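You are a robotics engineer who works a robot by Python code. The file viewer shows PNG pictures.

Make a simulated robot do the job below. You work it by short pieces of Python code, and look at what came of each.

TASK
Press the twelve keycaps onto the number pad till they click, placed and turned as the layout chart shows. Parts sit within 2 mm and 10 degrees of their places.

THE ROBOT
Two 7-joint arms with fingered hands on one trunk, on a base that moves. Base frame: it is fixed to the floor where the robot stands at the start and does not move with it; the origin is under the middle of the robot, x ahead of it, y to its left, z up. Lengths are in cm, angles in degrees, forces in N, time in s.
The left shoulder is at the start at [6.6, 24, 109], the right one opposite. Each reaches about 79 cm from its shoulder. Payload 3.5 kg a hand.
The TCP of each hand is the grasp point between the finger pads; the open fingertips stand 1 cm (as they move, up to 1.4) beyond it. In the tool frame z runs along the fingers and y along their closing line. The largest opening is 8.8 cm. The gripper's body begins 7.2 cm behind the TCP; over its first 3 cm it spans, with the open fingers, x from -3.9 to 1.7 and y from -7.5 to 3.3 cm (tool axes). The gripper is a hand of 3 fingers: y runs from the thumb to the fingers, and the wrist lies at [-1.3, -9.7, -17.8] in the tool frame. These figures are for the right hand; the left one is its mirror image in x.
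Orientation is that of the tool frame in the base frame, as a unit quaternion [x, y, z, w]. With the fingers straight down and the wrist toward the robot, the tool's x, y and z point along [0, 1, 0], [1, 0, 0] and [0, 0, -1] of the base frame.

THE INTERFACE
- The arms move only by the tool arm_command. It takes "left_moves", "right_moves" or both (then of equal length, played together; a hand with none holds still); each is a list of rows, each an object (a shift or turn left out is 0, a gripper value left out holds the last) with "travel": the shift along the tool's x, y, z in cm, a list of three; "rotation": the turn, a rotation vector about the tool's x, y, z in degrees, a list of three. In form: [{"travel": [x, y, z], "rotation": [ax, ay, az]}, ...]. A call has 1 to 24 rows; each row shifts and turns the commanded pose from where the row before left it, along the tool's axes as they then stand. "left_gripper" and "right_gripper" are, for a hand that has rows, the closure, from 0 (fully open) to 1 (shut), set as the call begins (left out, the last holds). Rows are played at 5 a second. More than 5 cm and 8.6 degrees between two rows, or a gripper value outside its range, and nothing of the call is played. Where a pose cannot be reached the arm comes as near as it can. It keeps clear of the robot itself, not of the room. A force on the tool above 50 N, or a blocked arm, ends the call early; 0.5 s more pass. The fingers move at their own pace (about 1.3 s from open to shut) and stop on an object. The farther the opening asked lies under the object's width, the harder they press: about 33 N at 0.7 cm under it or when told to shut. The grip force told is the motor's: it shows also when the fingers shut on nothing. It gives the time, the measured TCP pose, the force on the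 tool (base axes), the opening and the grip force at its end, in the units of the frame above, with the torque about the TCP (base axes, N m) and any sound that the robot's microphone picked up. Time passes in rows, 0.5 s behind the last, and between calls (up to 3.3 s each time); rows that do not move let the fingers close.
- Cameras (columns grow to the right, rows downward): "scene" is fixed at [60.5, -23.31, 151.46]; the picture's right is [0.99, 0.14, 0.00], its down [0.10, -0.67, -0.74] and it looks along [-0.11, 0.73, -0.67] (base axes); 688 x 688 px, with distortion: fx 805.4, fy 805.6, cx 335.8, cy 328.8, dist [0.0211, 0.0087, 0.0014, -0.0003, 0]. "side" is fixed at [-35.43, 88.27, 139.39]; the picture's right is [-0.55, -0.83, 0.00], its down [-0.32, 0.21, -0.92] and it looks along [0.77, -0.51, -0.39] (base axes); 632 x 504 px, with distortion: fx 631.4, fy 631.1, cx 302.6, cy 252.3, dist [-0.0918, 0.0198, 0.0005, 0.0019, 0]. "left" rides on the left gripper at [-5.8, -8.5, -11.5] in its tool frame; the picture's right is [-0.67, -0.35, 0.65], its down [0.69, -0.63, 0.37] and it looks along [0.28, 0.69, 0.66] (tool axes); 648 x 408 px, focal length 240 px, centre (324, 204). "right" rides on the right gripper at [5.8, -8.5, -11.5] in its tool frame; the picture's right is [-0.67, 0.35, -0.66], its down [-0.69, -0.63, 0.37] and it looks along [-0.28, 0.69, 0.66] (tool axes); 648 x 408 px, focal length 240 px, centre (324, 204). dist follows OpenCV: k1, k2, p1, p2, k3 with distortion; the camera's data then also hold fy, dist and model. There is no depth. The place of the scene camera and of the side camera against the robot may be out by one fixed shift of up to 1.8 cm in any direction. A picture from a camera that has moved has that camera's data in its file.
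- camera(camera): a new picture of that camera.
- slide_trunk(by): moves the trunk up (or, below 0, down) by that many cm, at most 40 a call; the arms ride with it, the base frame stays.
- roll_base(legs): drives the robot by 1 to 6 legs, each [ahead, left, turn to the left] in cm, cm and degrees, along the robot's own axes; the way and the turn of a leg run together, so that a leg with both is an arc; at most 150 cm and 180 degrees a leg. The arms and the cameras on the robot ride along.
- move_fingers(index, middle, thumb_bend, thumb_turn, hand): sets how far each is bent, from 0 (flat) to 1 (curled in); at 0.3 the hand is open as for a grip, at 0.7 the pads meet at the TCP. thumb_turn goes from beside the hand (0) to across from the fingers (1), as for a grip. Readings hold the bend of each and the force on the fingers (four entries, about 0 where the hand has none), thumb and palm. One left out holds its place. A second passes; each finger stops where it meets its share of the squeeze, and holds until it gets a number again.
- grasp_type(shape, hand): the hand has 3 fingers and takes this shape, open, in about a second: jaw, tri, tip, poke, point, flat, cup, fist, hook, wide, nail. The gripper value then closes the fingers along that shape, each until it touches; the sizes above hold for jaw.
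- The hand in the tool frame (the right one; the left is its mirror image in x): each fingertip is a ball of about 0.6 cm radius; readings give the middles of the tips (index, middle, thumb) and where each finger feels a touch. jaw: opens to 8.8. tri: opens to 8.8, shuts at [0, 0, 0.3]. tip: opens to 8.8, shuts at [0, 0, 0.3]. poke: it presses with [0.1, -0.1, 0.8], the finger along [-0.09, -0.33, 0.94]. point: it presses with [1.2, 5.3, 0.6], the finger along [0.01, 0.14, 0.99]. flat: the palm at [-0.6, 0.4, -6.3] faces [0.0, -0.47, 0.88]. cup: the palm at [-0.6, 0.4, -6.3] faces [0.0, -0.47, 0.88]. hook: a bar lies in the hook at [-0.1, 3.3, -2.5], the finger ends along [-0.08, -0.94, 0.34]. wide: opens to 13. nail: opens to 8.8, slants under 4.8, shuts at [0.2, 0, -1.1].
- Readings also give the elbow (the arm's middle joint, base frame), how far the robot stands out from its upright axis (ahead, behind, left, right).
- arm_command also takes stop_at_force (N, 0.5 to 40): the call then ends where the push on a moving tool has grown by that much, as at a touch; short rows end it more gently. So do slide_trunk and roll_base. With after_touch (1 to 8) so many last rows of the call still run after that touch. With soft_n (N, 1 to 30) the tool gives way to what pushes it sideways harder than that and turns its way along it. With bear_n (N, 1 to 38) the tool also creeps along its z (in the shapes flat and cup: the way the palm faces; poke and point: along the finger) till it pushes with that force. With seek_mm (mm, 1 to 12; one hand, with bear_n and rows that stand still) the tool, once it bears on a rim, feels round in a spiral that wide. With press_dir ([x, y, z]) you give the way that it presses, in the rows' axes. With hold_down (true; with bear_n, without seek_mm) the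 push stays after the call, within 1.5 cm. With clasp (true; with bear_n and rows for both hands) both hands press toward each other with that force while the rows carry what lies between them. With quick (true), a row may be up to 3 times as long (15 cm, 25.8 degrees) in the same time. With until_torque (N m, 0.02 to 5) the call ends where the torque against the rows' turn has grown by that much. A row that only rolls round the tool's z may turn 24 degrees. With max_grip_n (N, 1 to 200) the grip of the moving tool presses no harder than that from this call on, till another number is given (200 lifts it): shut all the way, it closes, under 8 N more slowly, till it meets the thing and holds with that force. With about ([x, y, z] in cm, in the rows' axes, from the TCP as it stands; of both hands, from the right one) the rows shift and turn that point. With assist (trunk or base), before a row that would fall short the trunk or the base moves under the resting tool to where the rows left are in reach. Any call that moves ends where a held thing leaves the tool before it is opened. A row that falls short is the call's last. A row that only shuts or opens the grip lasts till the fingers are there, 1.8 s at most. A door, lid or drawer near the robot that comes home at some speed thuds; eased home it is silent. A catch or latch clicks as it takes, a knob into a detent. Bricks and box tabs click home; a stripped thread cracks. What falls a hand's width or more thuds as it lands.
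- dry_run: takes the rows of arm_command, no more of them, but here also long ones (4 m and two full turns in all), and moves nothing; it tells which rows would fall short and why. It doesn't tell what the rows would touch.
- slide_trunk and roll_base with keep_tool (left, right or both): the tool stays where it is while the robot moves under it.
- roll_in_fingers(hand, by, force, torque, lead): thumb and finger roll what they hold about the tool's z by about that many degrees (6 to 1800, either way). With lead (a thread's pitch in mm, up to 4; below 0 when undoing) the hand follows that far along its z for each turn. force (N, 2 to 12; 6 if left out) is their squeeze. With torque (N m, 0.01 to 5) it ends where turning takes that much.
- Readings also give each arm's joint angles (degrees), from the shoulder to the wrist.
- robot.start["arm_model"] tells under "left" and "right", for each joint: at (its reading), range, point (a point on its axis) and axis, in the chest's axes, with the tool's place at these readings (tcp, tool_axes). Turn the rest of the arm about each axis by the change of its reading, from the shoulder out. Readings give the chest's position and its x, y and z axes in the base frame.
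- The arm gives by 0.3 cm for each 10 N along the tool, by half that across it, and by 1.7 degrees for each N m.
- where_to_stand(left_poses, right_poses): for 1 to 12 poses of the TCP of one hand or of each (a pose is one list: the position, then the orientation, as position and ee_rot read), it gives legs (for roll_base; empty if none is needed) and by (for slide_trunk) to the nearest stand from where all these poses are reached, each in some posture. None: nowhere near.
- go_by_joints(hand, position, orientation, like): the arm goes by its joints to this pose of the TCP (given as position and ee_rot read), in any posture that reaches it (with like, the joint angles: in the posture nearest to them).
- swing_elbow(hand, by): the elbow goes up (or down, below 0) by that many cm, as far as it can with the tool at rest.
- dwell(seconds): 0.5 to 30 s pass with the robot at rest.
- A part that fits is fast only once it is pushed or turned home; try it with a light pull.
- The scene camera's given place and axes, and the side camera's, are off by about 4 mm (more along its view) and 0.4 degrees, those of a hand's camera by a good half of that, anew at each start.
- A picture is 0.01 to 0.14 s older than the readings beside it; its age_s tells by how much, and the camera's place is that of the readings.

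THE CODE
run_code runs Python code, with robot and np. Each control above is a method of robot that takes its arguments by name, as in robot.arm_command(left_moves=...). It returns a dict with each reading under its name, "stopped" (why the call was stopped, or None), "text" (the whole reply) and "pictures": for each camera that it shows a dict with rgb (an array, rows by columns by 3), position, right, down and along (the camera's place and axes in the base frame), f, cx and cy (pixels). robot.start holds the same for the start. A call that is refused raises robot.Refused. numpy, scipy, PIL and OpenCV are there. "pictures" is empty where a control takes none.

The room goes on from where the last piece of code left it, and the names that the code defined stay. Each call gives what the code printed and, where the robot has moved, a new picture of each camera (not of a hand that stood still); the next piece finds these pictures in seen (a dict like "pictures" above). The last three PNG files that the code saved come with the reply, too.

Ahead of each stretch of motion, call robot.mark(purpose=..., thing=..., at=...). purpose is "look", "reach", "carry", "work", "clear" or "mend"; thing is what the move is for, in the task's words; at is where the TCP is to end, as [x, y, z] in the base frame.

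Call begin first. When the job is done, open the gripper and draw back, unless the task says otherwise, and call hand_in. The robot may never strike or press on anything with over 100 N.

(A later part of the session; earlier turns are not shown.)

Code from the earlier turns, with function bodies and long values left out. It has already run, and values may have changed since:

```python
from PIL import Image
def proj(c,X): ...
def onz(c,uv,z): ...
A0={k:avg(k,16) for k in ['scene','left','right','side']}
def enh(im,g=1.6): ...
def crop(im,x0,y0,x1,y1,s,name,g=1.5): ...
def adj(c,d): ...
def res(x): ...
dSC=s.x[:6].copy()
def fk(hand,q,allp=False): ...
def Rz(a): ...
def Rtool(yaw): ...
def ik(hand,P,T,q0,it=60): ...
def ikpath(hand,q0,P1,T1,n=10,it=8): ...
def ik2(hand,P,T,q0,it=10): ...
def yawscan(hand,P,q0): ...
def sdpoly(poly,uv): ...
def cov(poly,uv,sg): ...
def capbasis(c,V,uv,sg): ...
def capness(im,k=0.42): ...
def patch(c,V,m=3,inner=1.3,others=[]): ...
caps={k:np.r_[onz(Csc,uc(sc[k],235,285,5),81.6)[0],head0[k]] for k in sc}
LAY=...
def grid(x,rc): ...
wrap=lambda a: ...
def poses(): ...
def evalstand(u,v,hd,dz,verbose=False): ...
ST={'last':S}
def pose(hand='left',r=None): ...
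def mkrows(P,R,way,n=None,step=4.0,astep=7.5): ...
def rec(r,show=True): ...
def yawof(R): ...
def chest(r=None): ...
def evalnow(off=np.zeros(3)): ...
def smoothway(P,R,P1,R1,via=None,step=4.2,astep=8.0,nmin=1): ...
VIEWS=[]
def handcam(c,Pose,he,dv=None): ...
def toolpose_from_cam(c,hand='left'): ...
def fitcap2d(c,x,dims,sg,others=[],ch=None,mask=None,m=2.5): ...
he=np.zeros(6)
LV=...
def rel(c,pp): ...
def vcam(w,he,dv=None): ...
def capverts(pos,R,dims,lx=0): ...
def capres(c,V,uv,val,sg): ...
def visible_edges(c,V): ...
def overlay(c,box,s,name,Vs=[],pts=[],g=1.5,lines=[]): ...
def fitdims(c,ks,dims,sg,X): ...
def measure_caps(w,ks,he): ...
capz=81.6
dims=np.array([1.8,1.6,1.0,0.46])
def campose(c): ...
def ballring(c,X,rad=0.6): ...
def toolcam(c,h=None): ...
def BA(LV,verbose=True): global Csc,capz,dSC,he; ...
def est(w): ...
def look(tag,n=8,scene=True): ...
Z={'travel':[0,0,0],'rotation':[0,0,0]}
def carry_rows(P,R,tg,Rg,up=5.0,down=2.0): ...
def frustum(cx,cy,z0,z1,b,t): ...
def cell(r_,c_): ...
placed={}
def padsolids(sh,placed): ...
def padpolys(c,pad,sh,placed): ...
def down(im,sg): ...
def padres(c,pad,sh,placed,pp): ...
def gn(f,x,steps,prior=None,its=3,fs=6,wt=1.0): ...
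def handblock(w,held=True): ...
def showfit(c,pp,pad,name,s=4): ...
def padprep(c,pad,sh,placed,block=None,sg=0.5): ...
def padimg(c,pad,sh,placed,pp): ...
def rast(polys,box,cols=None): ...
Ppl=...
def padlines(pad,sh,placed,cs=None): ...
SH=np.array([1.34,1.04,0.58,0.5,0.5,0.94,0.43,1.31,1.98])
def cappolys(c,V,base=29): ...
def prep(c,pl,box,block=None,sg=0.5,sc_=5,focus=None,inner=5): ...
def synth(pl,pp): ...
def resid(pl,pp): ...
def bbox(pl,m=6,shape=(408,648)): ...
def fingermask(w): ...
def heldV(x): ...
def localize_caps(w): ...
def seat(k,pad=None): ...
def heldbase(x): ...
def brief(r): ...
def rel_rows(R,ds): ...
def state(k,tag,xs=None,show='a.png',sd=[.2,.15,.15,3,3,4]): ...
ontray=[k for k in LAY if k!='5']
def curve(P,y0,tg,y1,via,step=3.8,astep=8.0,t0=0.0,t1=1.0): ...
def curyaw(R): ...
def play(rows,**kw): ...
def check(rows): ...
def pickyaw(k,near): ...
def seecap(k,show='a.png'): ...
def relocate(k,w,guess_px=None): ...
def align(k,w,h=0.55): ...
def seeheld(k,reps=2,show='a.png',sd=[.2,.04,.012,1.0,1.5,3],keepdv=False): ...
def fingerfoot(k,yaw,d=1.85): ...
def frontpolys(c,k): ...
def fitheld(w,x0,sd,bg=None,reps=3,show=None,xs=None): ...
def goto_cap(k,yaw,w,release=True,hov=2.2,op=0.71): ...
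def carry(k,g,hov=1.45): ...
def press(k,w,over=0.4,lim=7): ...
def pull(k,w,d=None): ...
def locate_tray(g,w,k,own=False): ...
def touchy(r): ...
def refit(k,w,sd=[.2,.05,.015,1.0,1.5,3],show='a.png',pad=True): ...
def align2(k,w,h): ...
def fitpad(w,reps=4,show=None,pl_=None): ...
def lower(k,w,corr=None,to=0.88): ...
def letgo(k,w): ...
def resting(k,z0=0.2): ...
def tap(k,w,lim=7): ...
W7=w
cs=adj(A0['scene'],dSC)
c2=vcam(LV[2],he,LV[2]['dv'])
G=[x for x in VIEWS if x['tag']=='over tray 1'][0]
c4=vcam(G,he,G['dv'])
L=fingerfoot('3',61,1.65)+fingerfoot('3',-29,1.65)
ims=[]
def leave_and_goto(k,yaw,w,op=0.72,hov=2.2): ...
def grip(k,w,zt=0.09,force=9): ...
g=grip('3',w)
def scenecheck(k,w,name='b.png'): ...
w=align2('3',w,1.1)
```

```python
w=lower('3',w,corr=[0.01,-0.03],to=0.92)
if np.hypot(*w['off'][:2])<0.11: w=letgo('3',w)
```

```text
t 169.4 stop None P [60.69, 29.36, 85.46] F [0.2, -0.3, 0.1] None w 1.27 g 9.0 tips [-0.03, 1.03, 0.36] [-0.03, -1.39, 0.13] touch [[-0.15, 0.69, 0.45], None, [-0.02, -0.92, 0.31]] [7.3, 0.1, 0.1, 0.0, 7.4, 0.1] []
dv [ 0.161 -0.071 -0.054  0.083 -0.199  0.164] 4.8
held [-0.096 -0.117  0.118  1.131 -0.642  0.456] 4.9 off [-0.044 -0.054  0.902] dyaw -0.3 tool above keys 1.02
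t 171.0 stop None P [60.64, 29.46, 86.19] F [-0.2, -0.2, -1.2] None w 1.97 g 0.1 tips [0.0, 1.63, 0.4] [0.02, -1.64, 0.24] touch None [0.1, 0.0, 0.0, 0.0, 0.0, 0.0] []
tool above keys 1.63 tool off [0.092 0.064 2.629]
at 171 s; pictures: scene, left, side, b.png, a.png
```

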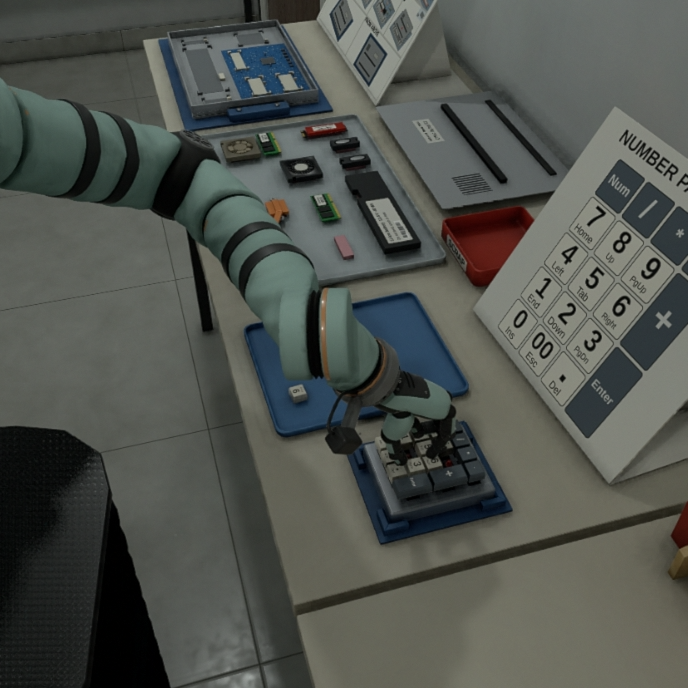

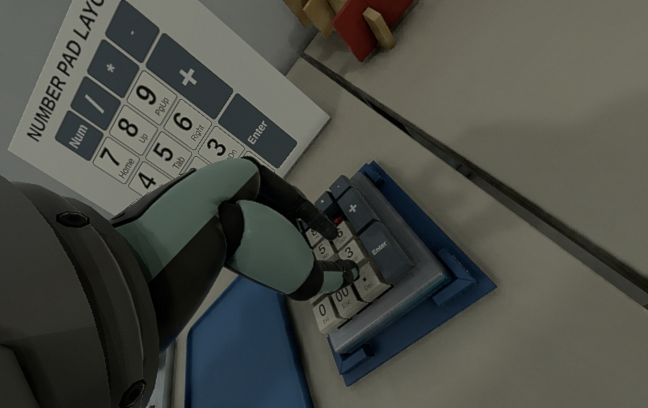

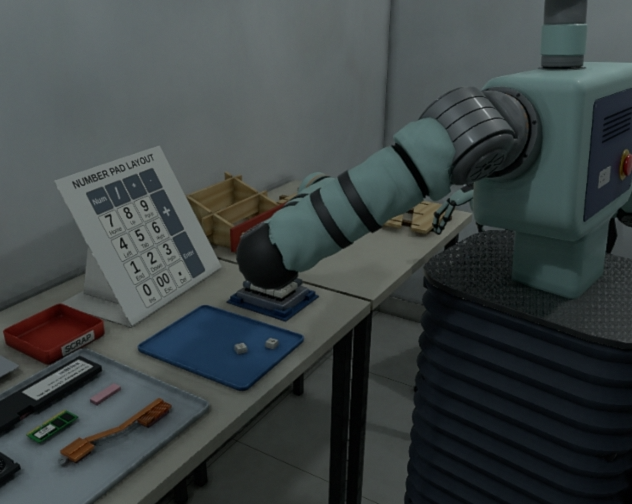

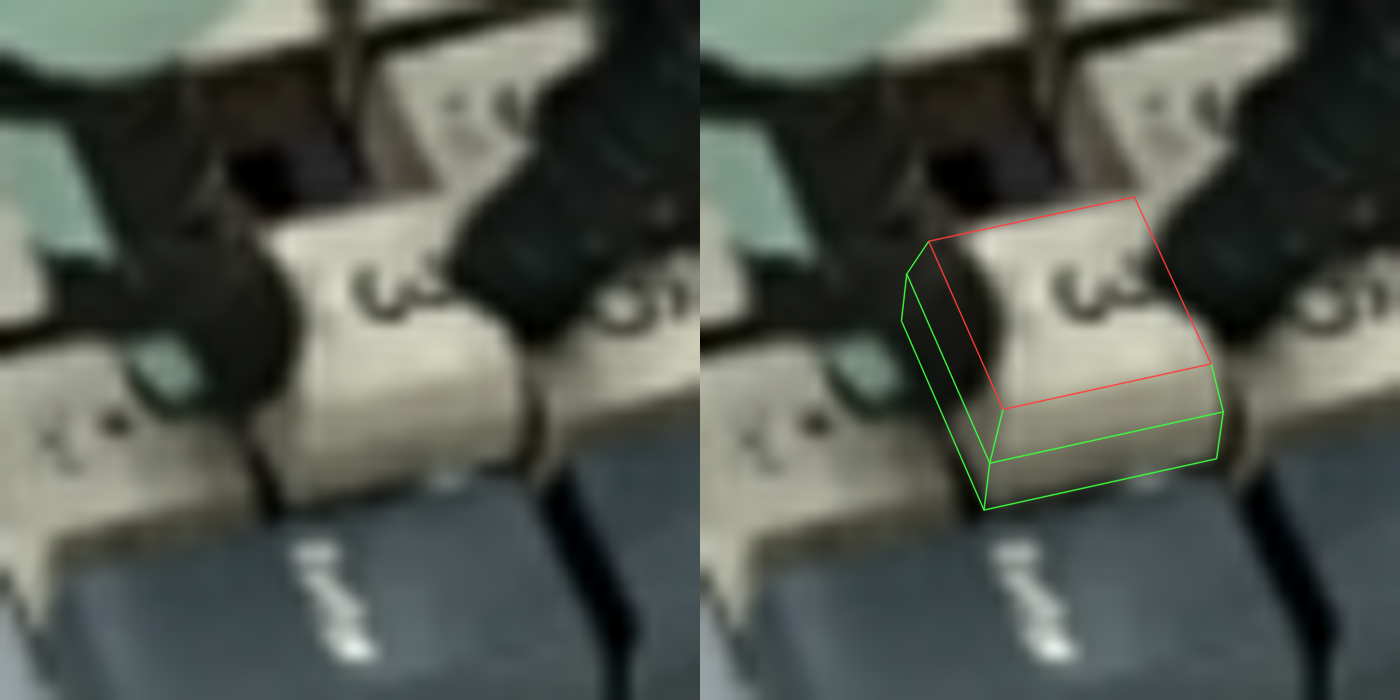

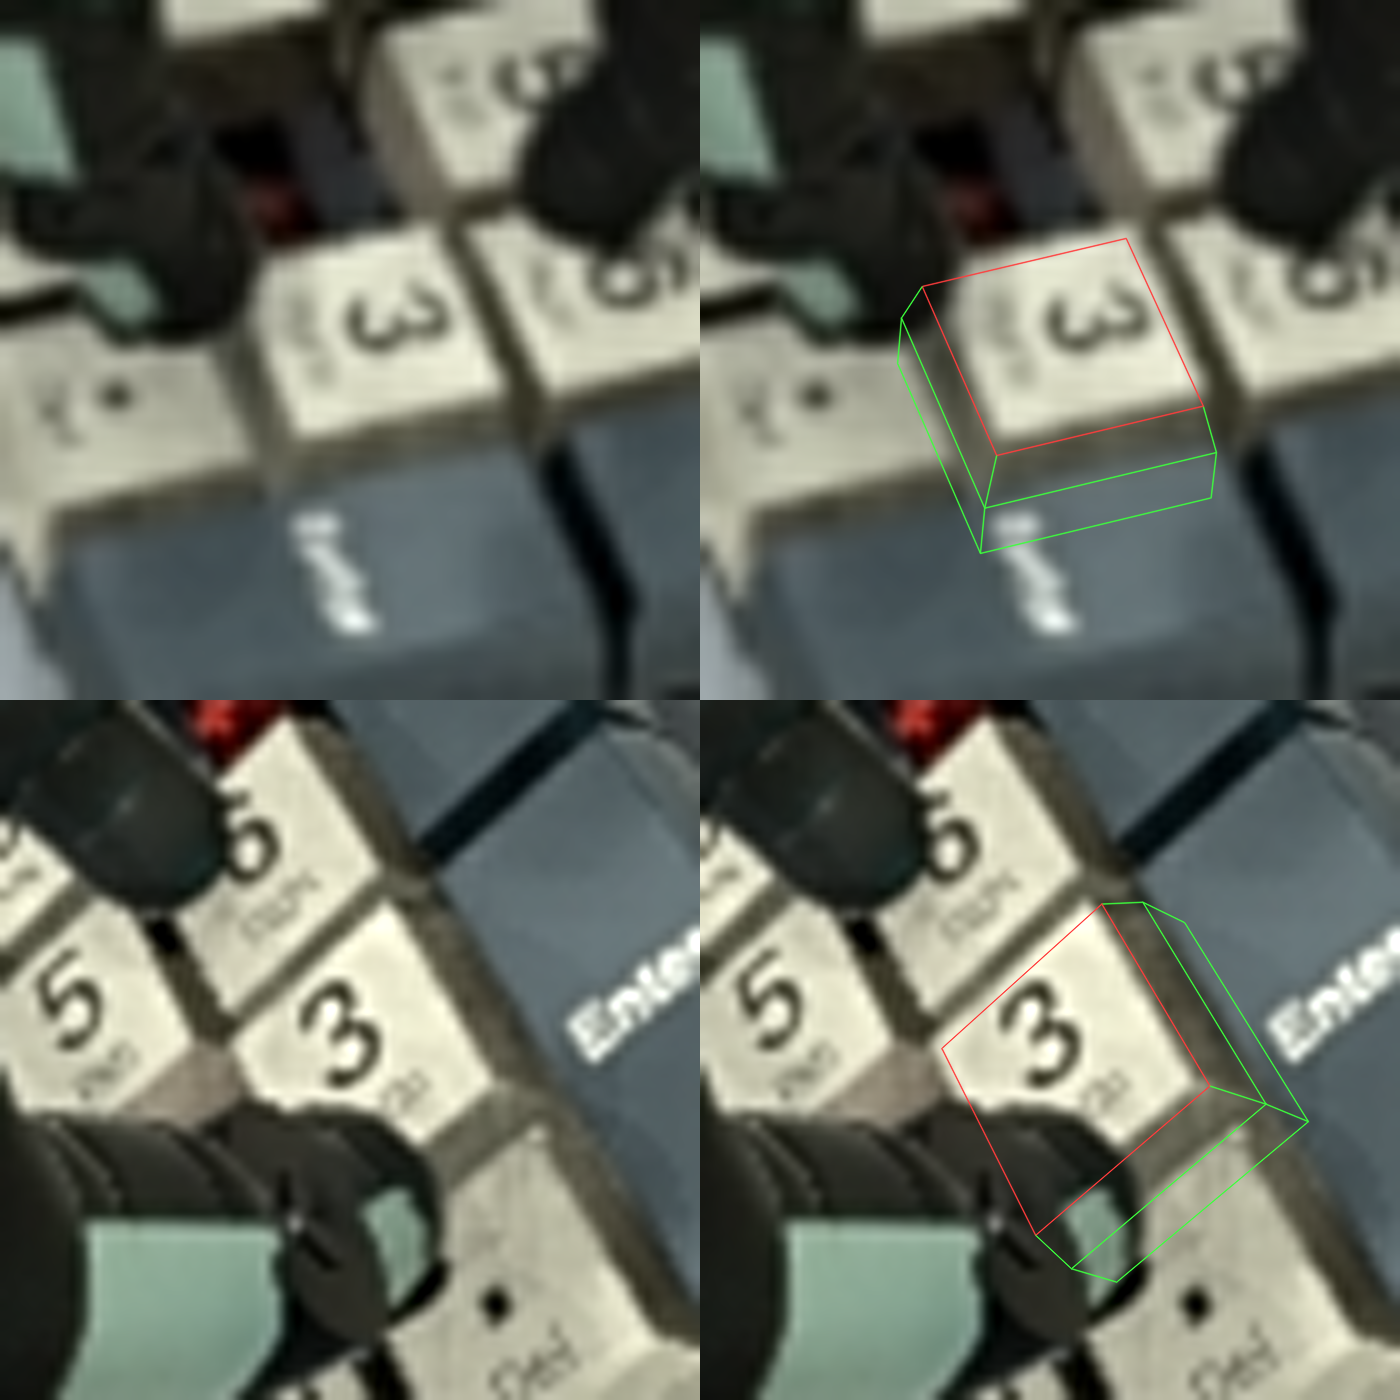

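```python
def tap(k,w,lim=7):
    P,R=est(w); keyz=Ppl[2]+SH[8]; tg=np.r_[(seat(k)-R@[0,-0.07,0])[:2],keyz+1.45]
    robot.mark(purpose='work',thing='keycap '+k,at=[float(tg[0]),float(tg[1]),float(keyz+0.9)])
    r=brief(robot.arm_command(left_moves=rel_rows(R,[(tg-P)/2]*2),left_gripper=1.0))
    r=brief(robot.arm_command(left_moves=rel_rows(R,[[0,0,-0.17]]*6+[[0,0,0]]*2),stop_at_force=lim))
    ST['snap']='heard: snap' in r['text'] or 'click' in r['text']
    return resting(k,0.0)
w=tap('3',w)
```

```text
t 172.5 stop None P [60.69, 29.24, 85.94] F [0.5, 0.5, -0.1] None w 0.0 g 8.9 tips [-0.35, 0.11, 0.31] [-0.07, -0.57, 0.24] touch None [0.1, 0.0, 0.0, 0.0, 0.0, 0.1] []
t 174.4 stop stopped in row 7 (left hand): the force on the tool changed by as much as was asked; the commanded pose now lies on the row's line, as far along as the tool got P [60.67, 29.08, 85.28] F [-1.9, -2.3, 2.0] None w 0.0 g 9.4 tips [-0.16, -0.29, 0.09] [0.5, -0.52, 0.23] touch None [0.0, 0.0, 0.0, 0.1, 0.0, 0.0] ['heard: snap', "stopped in row 7 (left hand): the force on the tool changed by as much as was asked; the commanded pose now lies on the row's line, as far along as the tool got"]
tool above keys 0.8 tool off [-0.035 -0.14   1.796]
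at 175 s; pictures: scene, left, side, a.png
```

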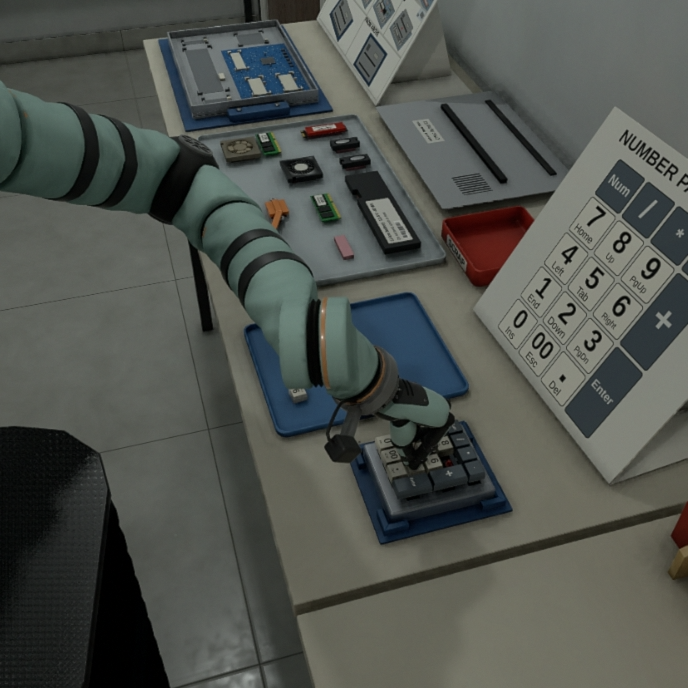

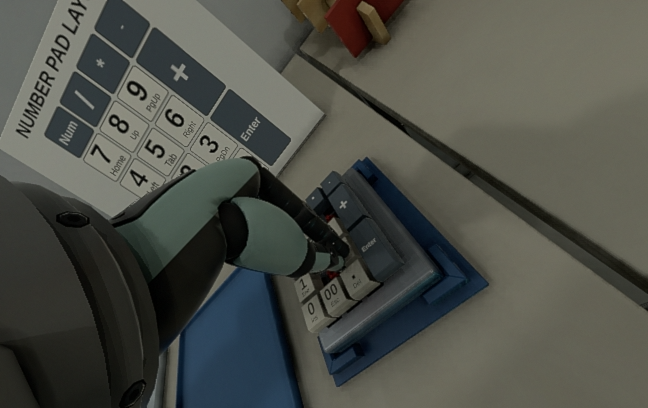

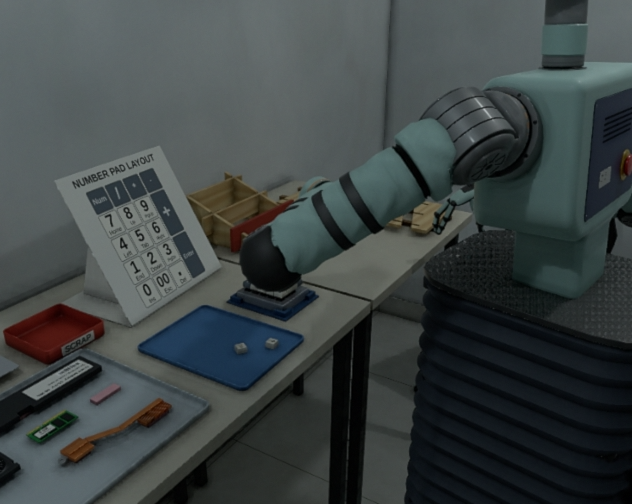

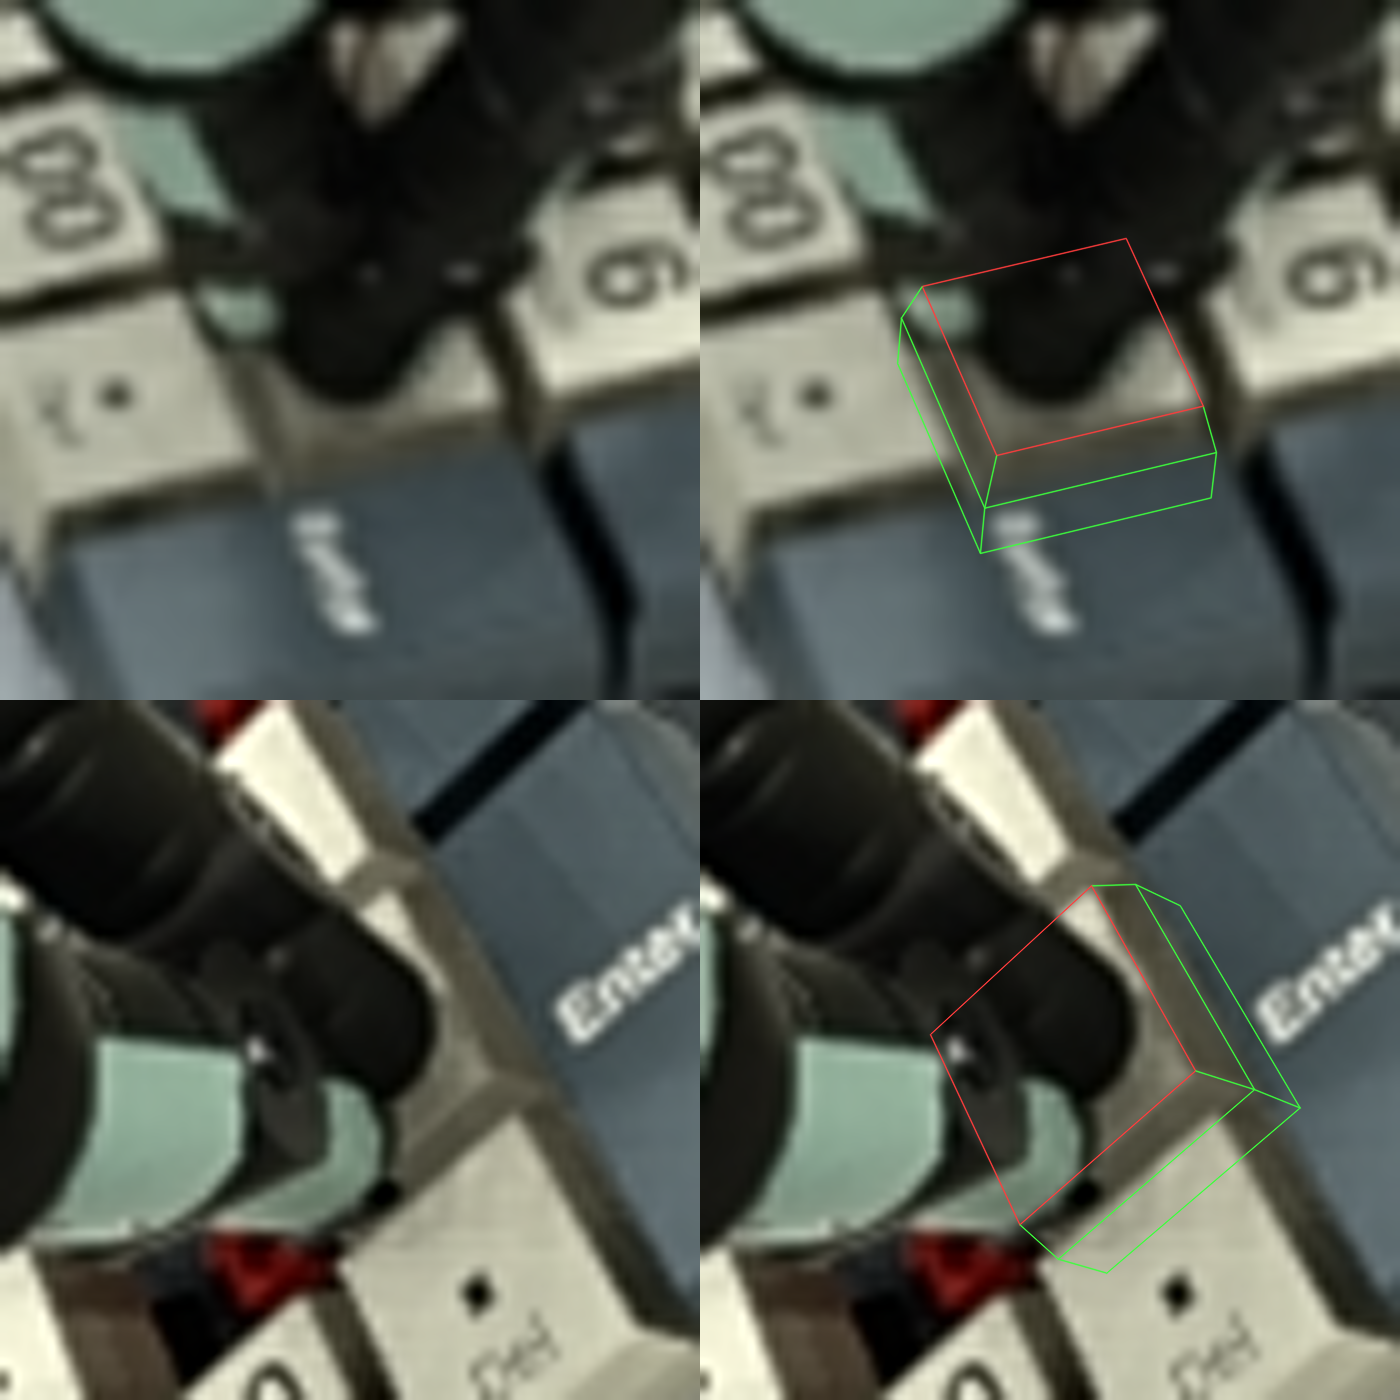

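```python
placed['3']=0.0; ST['done']='3'
w=leave_and_goto('2',82,w); g=grip('2',w); w=carry('2',g,hov=1.6); scenecheck('2',w)
```

```text
t 175.9 stop None P [60.8, 29.18, 86.53] F [0.3, 0.4, -0.6] None w 0.0 g 8.8 tips [-0.08, 0.3, 0.32] [0.43, -0.34, 0.27] touch None [0.1, 0.0, 0.1, 0.0, 0.0, 0.0] []
10 rows 25 -> 82
t 178.3 stop None P [47.75, 46.34, 83.64] F [0.5, -0.7, 0.1] None w 2.42 g 0.1 tips [-0.01, 1.77, 0.18] [0.07, -1.9, 0.27] touch None [0.1, 0.0, 0.0, 0.1, 0.0, 0.1] []
[19.2, 57.7, -39.8, 120.4, 68.1, -133.2, 164.3]
seen ['9', '2'] rms 0.91 dv [ 0.058 -0.059 -0.118 -0.012 -0.002 -0.009] own [-0.005  0.016  0.   ] -0.3
t 179.6 stop None P [47.78, 45.7, 81.57] F [0.1, 0.0, -0.5] None w 2.42 g 0.0 tips [-0.01, 1.77, 0.18] [0.07, -1.9, 0.27] touch None [0.0, 0.1, 0.0, 0.0, 0.0, 0.0] []
before closing [0.014 0.099 0.066] ['9', '2']
t 180.9 stop None P [47.95, 45.77, 81.54] F [-0.2, 0.5, 1.1] [-0.12, 0.13, 0.33] w 1.42 g 9.1 tips [-0.05, 1.21, 0.31] [-0.03, -1.16, 0.15] touch [[0.02, 0.9, 0.45], None, [0.0, -0.79, 0.33]] [8.0, 0.0, 0.0, 0.1, 8.1, 0.0] []
cap in tool [0.014 0.055 0.066] seen [ 0.086  0.138  0.066 -0.324 -1.669  0.927] 4.4 [0.64, 0.96, 0.65, 1.0]
21 rows 83 -> -66
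t 185.6 stop None P [59.69, 30.86, 86.2] F [0.1, 0.9, -0.3] None w 1.46 g 9.3 tips [-0.05, 1.21, 0.31] [-0.03, -1.16, 0.15] touch [[-0.02, 0.87, 0.38], None, [-0.02, -0.75, 0.31]] [7.6, 0.0, 0.0, 0.0, 7.6, 0.0] []
[50.2, 59.7, -62.2, 98.2, 110.3, -54.4, -30.1]
dv [-0.017 -0.337 -0.026 -0.04  -0.352  0.534] 7.7 held [ 0.067  0.109  0.07  -0.056 -3.8    1.623] 5.9 off [-0.162 -0.254  1.633] dyaw -0.2
at 186 s; pictures: scene, left, side, c.png, a.png, b.png
```

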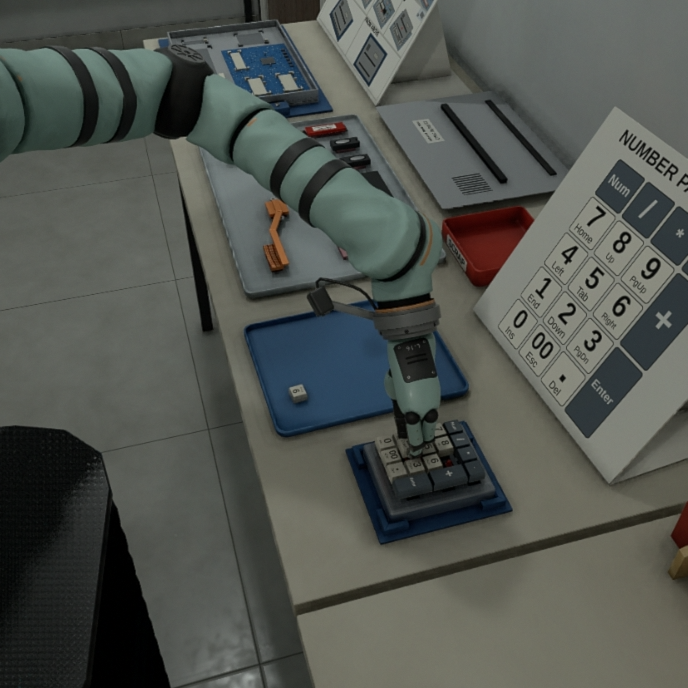

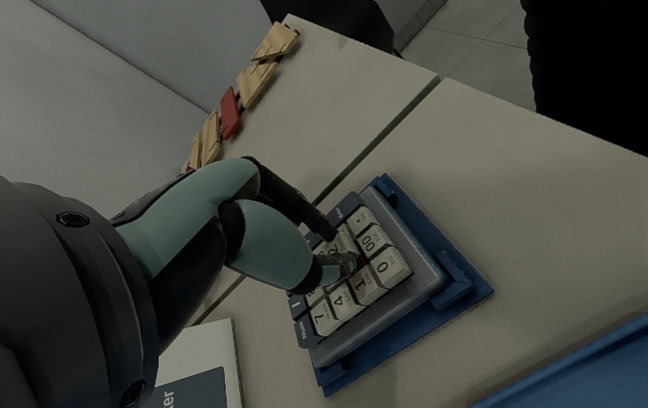

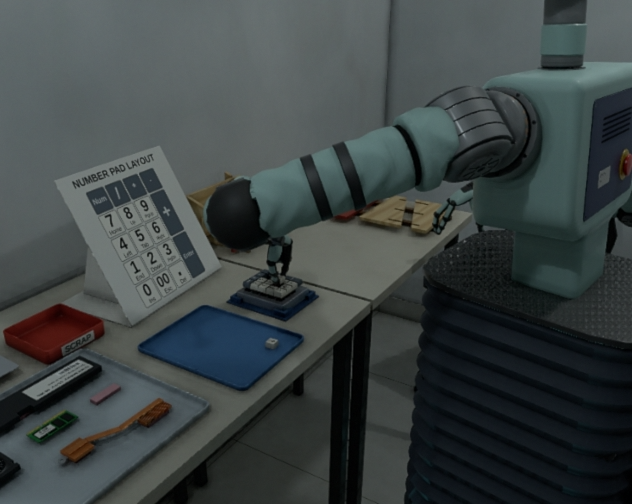

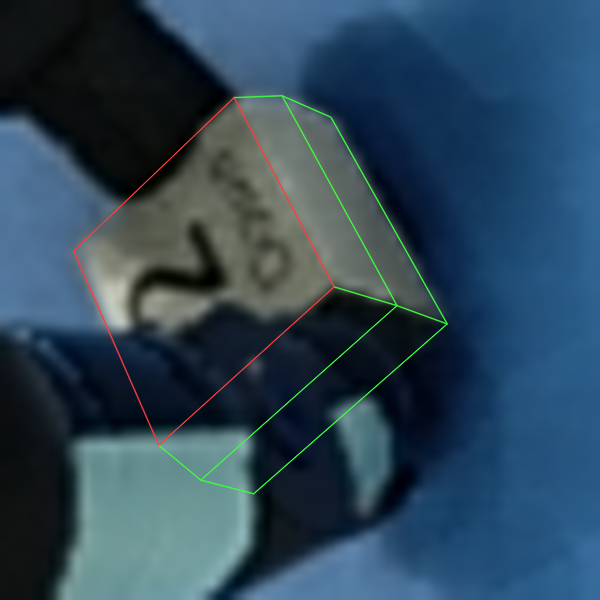

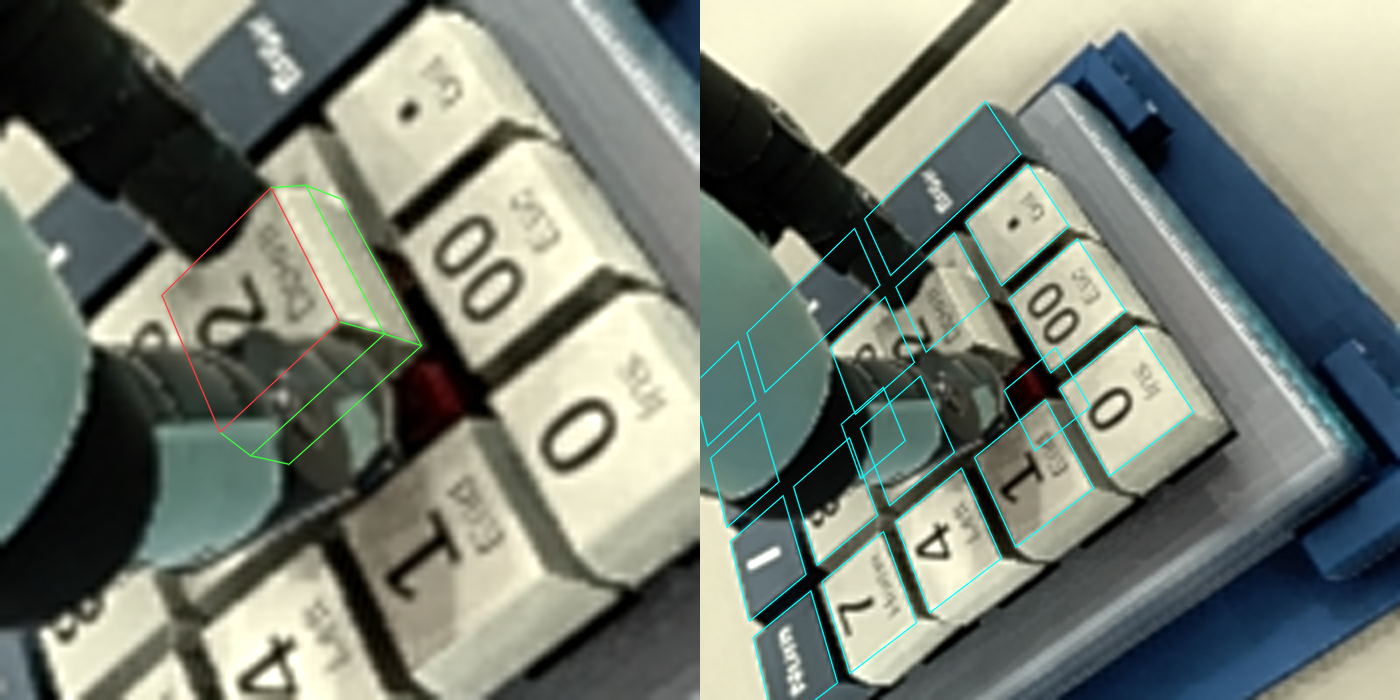

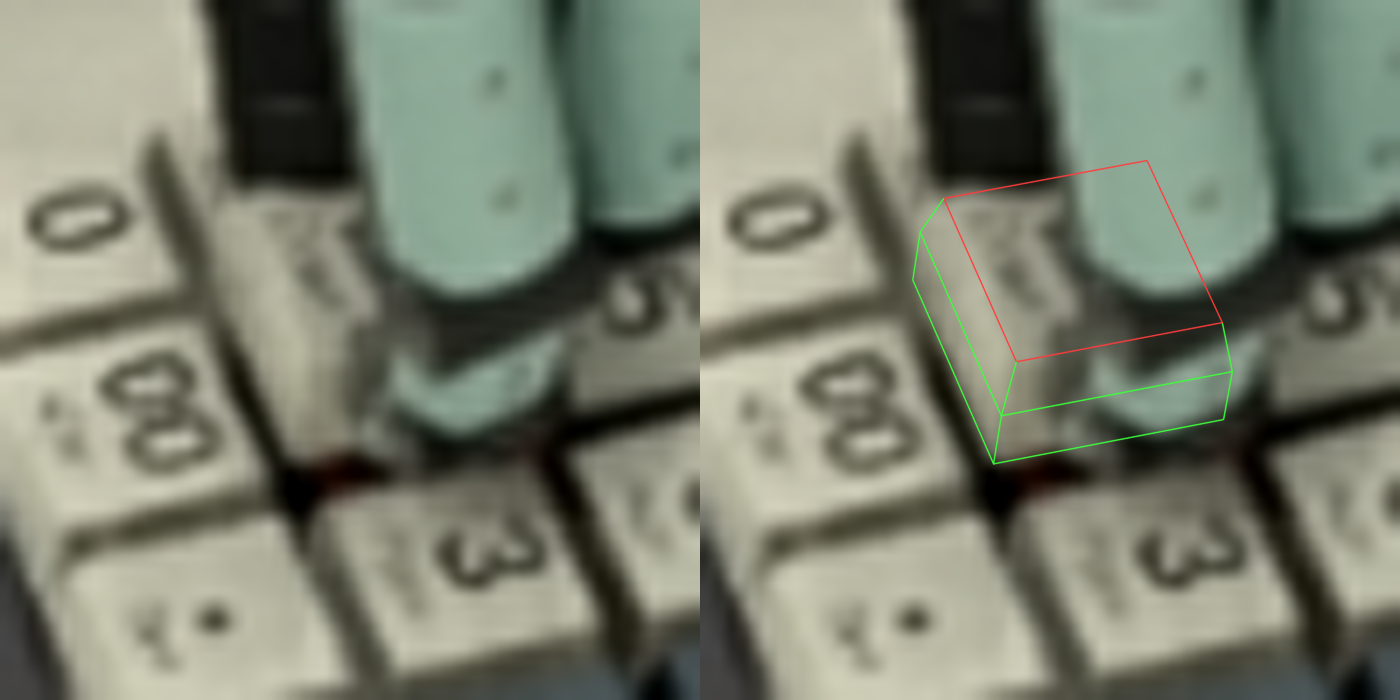

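```python
ST['x0'][:2]=w['x'][:2]
w=align2('2',w,1.1)
```

```text
t 186.4 stop None P [59.75, 31.11, 85.68] F [0.4, -0.7, 0.0] None w 1.41 g 9.1 tips [-0.05, 1.21, 0.31] [-0.03, -1.16, 0.15] touch [[0.04, 0.98, 0.39], None, [-0.01, -0.78, 0.31]] [7.5, 0.0, 0.0, 0.1, 7.4, 0.0] []
dv [ 0.127 -0.3   -0.049  0.011  0.158  0.579] 14.8
held [ 0.06   0.085  0.065  0.059 -3.519  1.416] 6.9 off [ 0.038 -0.15   1.171] dyaw 0.1 tool above keys 1.23
at 186 s; pictures: scene, left, side, a.png, b.png
```

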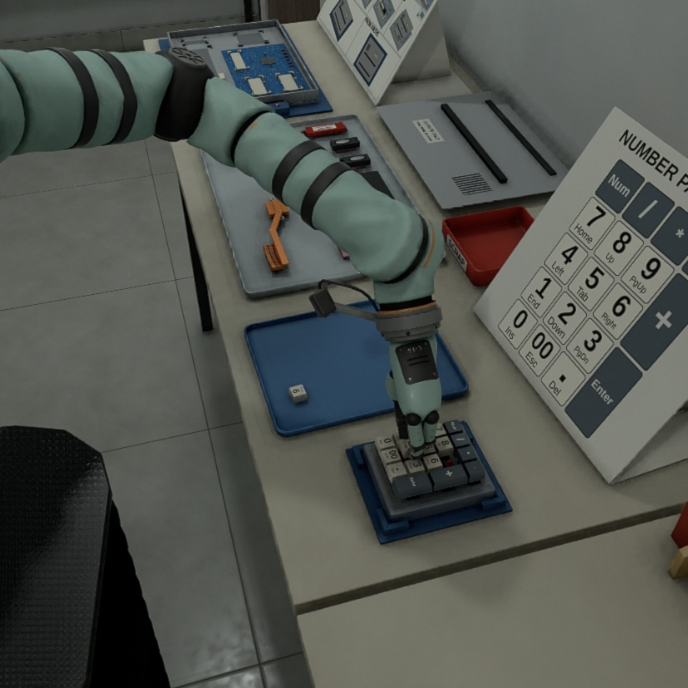

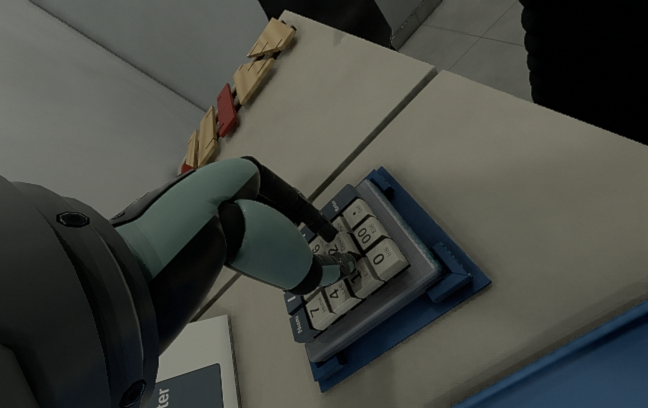

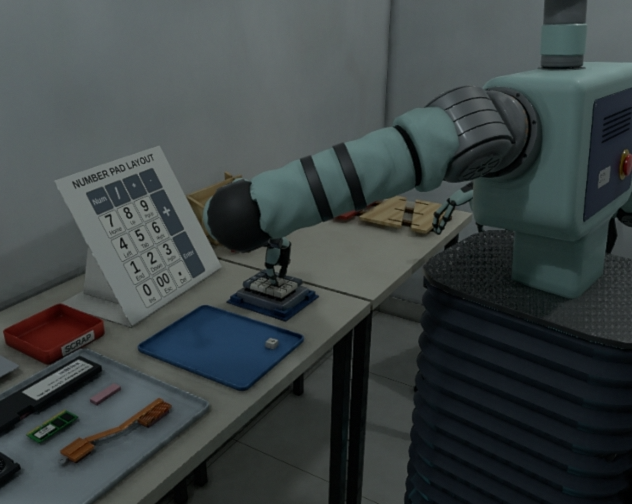

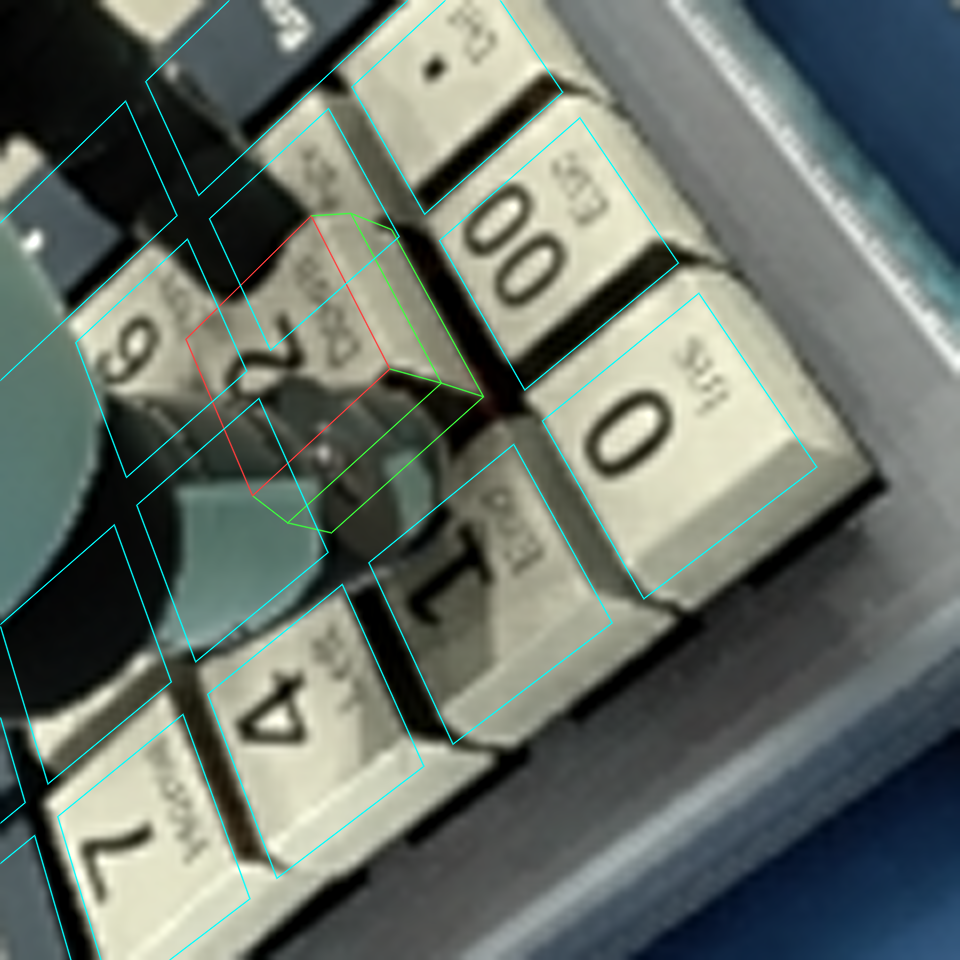

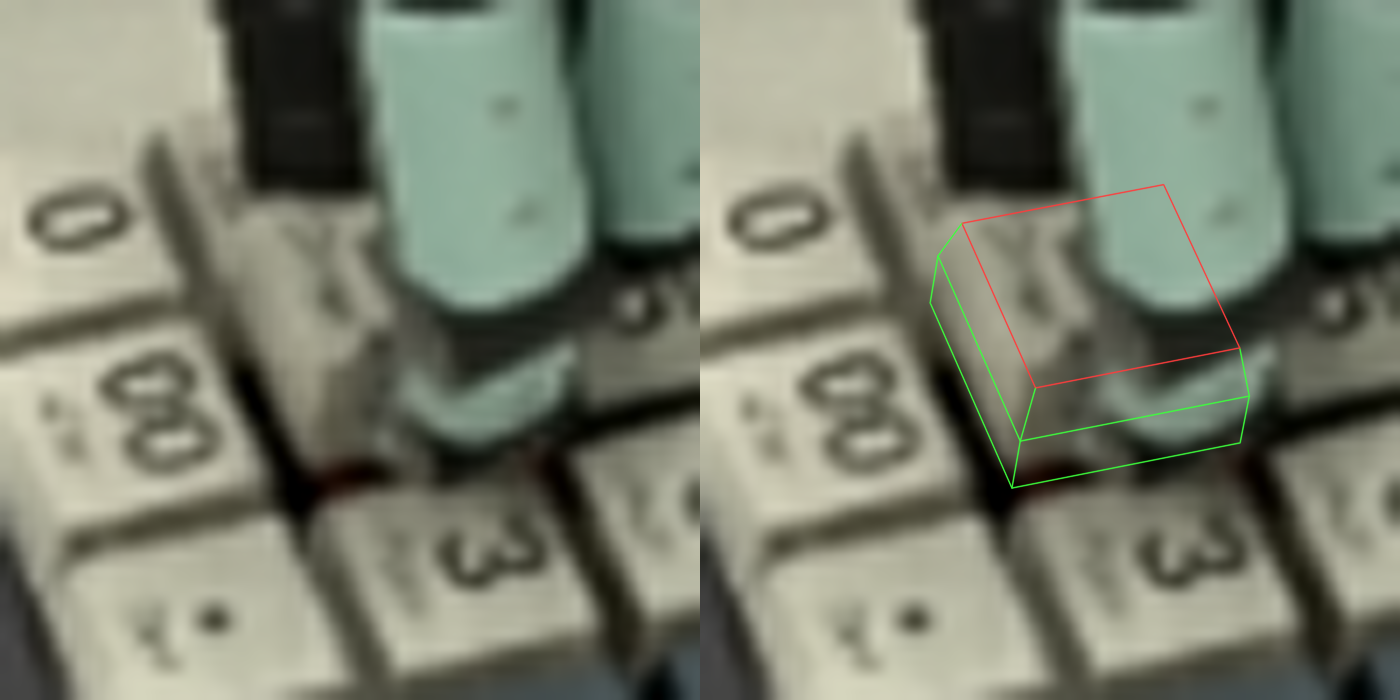

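```python
def fitpad(w,reps=4,show=None,pl_=None):
    blk=handblock(w)|fingermask(w); pl_=placed if pl_ is None else pl_
    f=lambda d:padpolys(vcam(w,he,d),Ppl,SH,pl_); mu=np.array([.03,-.15,-.07,0,-.1,0.15])
    def score(d):
        pl=f(d); pp=prep(w['left'],pl,bbox(pl),blk,0.6,sc_=8); return np.mean(np.abs(resid(pl,pp)))
    starts=[mu+np.r_[a,b,0,0,0,0] for a in(-.15,0,.15) for b in(-.15,0,.15)]
    dv=starts[int(np.argmin([score(d) for d in starts]))]
    for rep in range(8):
        pl=f(dv); pp=prep(w['left'],pl,bbox(pl),blk,0.5 if rep else 0.8,sc_=6); old=dv
        dv,e,H=gn(lambda d:resid(f(d),pp),dv,[.02,.02,.02,.2,.2,.2],prior=(mu,np.array([.12,.12,.08,.1,.1,.15])),its=2,wt=0.1)
        if rep>1 and np.abs(dv-old)[:3].max()<0.006: break
    w['dv']=dv; w['bg']=f(dv); k=w['tag'].split()[-1]
    w['front']=frontpolys(vcam(w,he,dv),k) if k in LAY else []
    return dv,e
refit('2',w); scenecheck('2',w)
```

```text
dv [ 0.045 -0.105 -0.113  0.07  -0.187  0.301] 7.8
held [ 0.069  0.085  0.074  1.    -4.185  1.01 ] 5.7 off [0.048 0.077 1.098] dyaw 0.2 tool above keys 1.17
at 186 s; pictures: a.png, b.png
```

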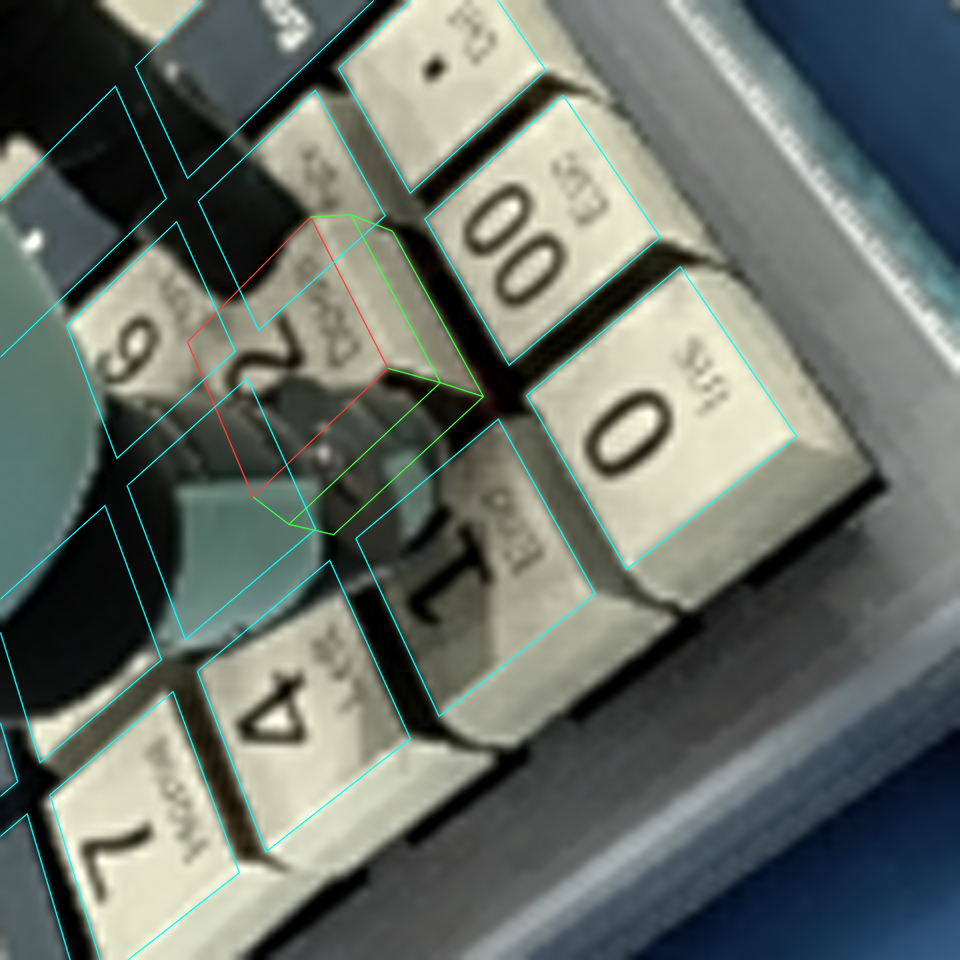

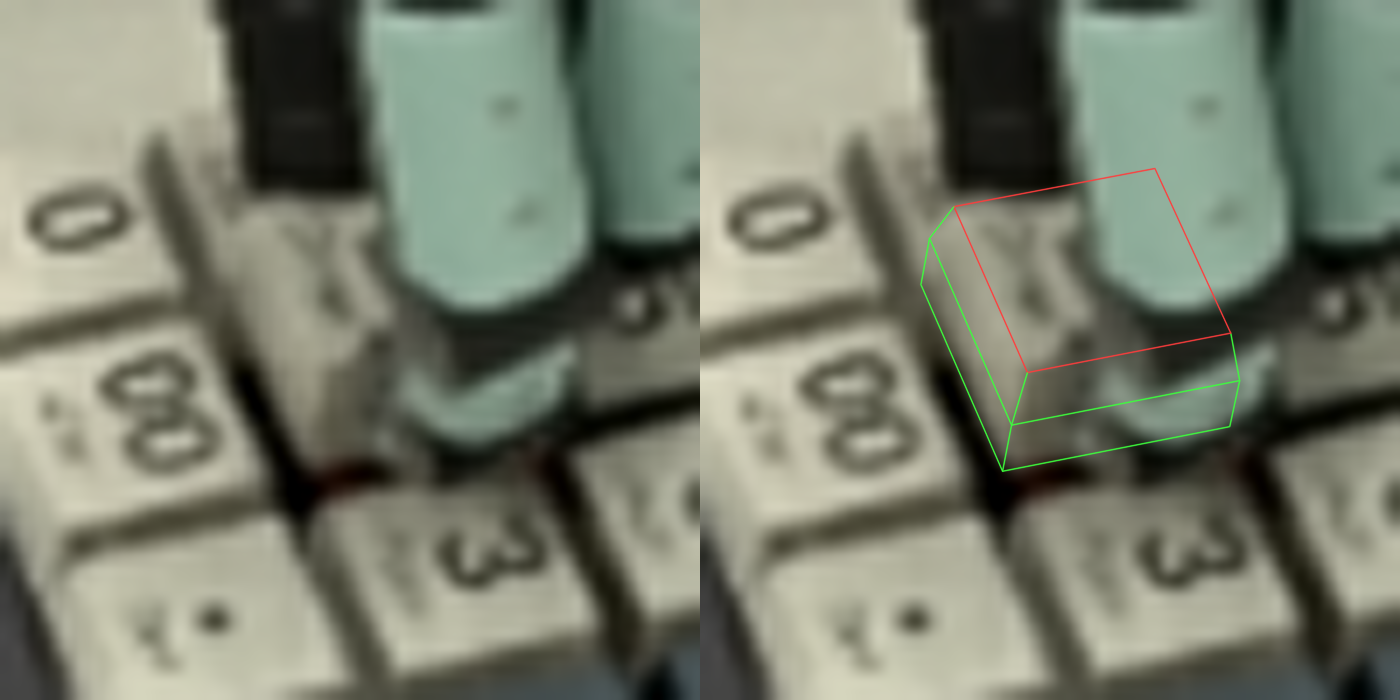

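```python
w=lower('2',w,corr=[-0.04,-0.07],to=0.9)
if np.hypot(*w['off'][:2])<0.11: w=letgo('2',w)
```

```text
t 187.5 stop None P [59.89, 31.03, 85.41] F [-0.4, -0.3, -1.5] None w 1.35 g 9.2 tips [-0.05, 1.21, 0.31] [-0.17, -1.21, 0.28] touch [[-0.08, 0.91, 0.37], None, [-0.1, -0.81, 0.25]] [7.3, 0.1, 0.0, 0.0, 7.4, 0.1] []
dv [ 0.035 -0.353 -0.072 -0.004 -0.241  0.348] 7.9
held [ 0.034  0.046  0.075  0.395 -4.673 -0.953] 5.4 off [ 0.008 -0.032  0.883] dyaw 2.3 tool above keys 0.95
t 189.2 stop None P [59.8, 31.07, 86.22] F [0.9, -0.1, 1.0] None w 1.87 g 0.0 tips [0.0, 1.44, 0.21] [0.03, -1.54, 0.26] touch None [0.1, 0.0, 0.1, 0.0, 0.0, 0.0] []
tool above keys 1.67 tool off [ 0.035 -0.053  2.667]
at 189 s; pictures: scene, left, side, b.png, a.png
```

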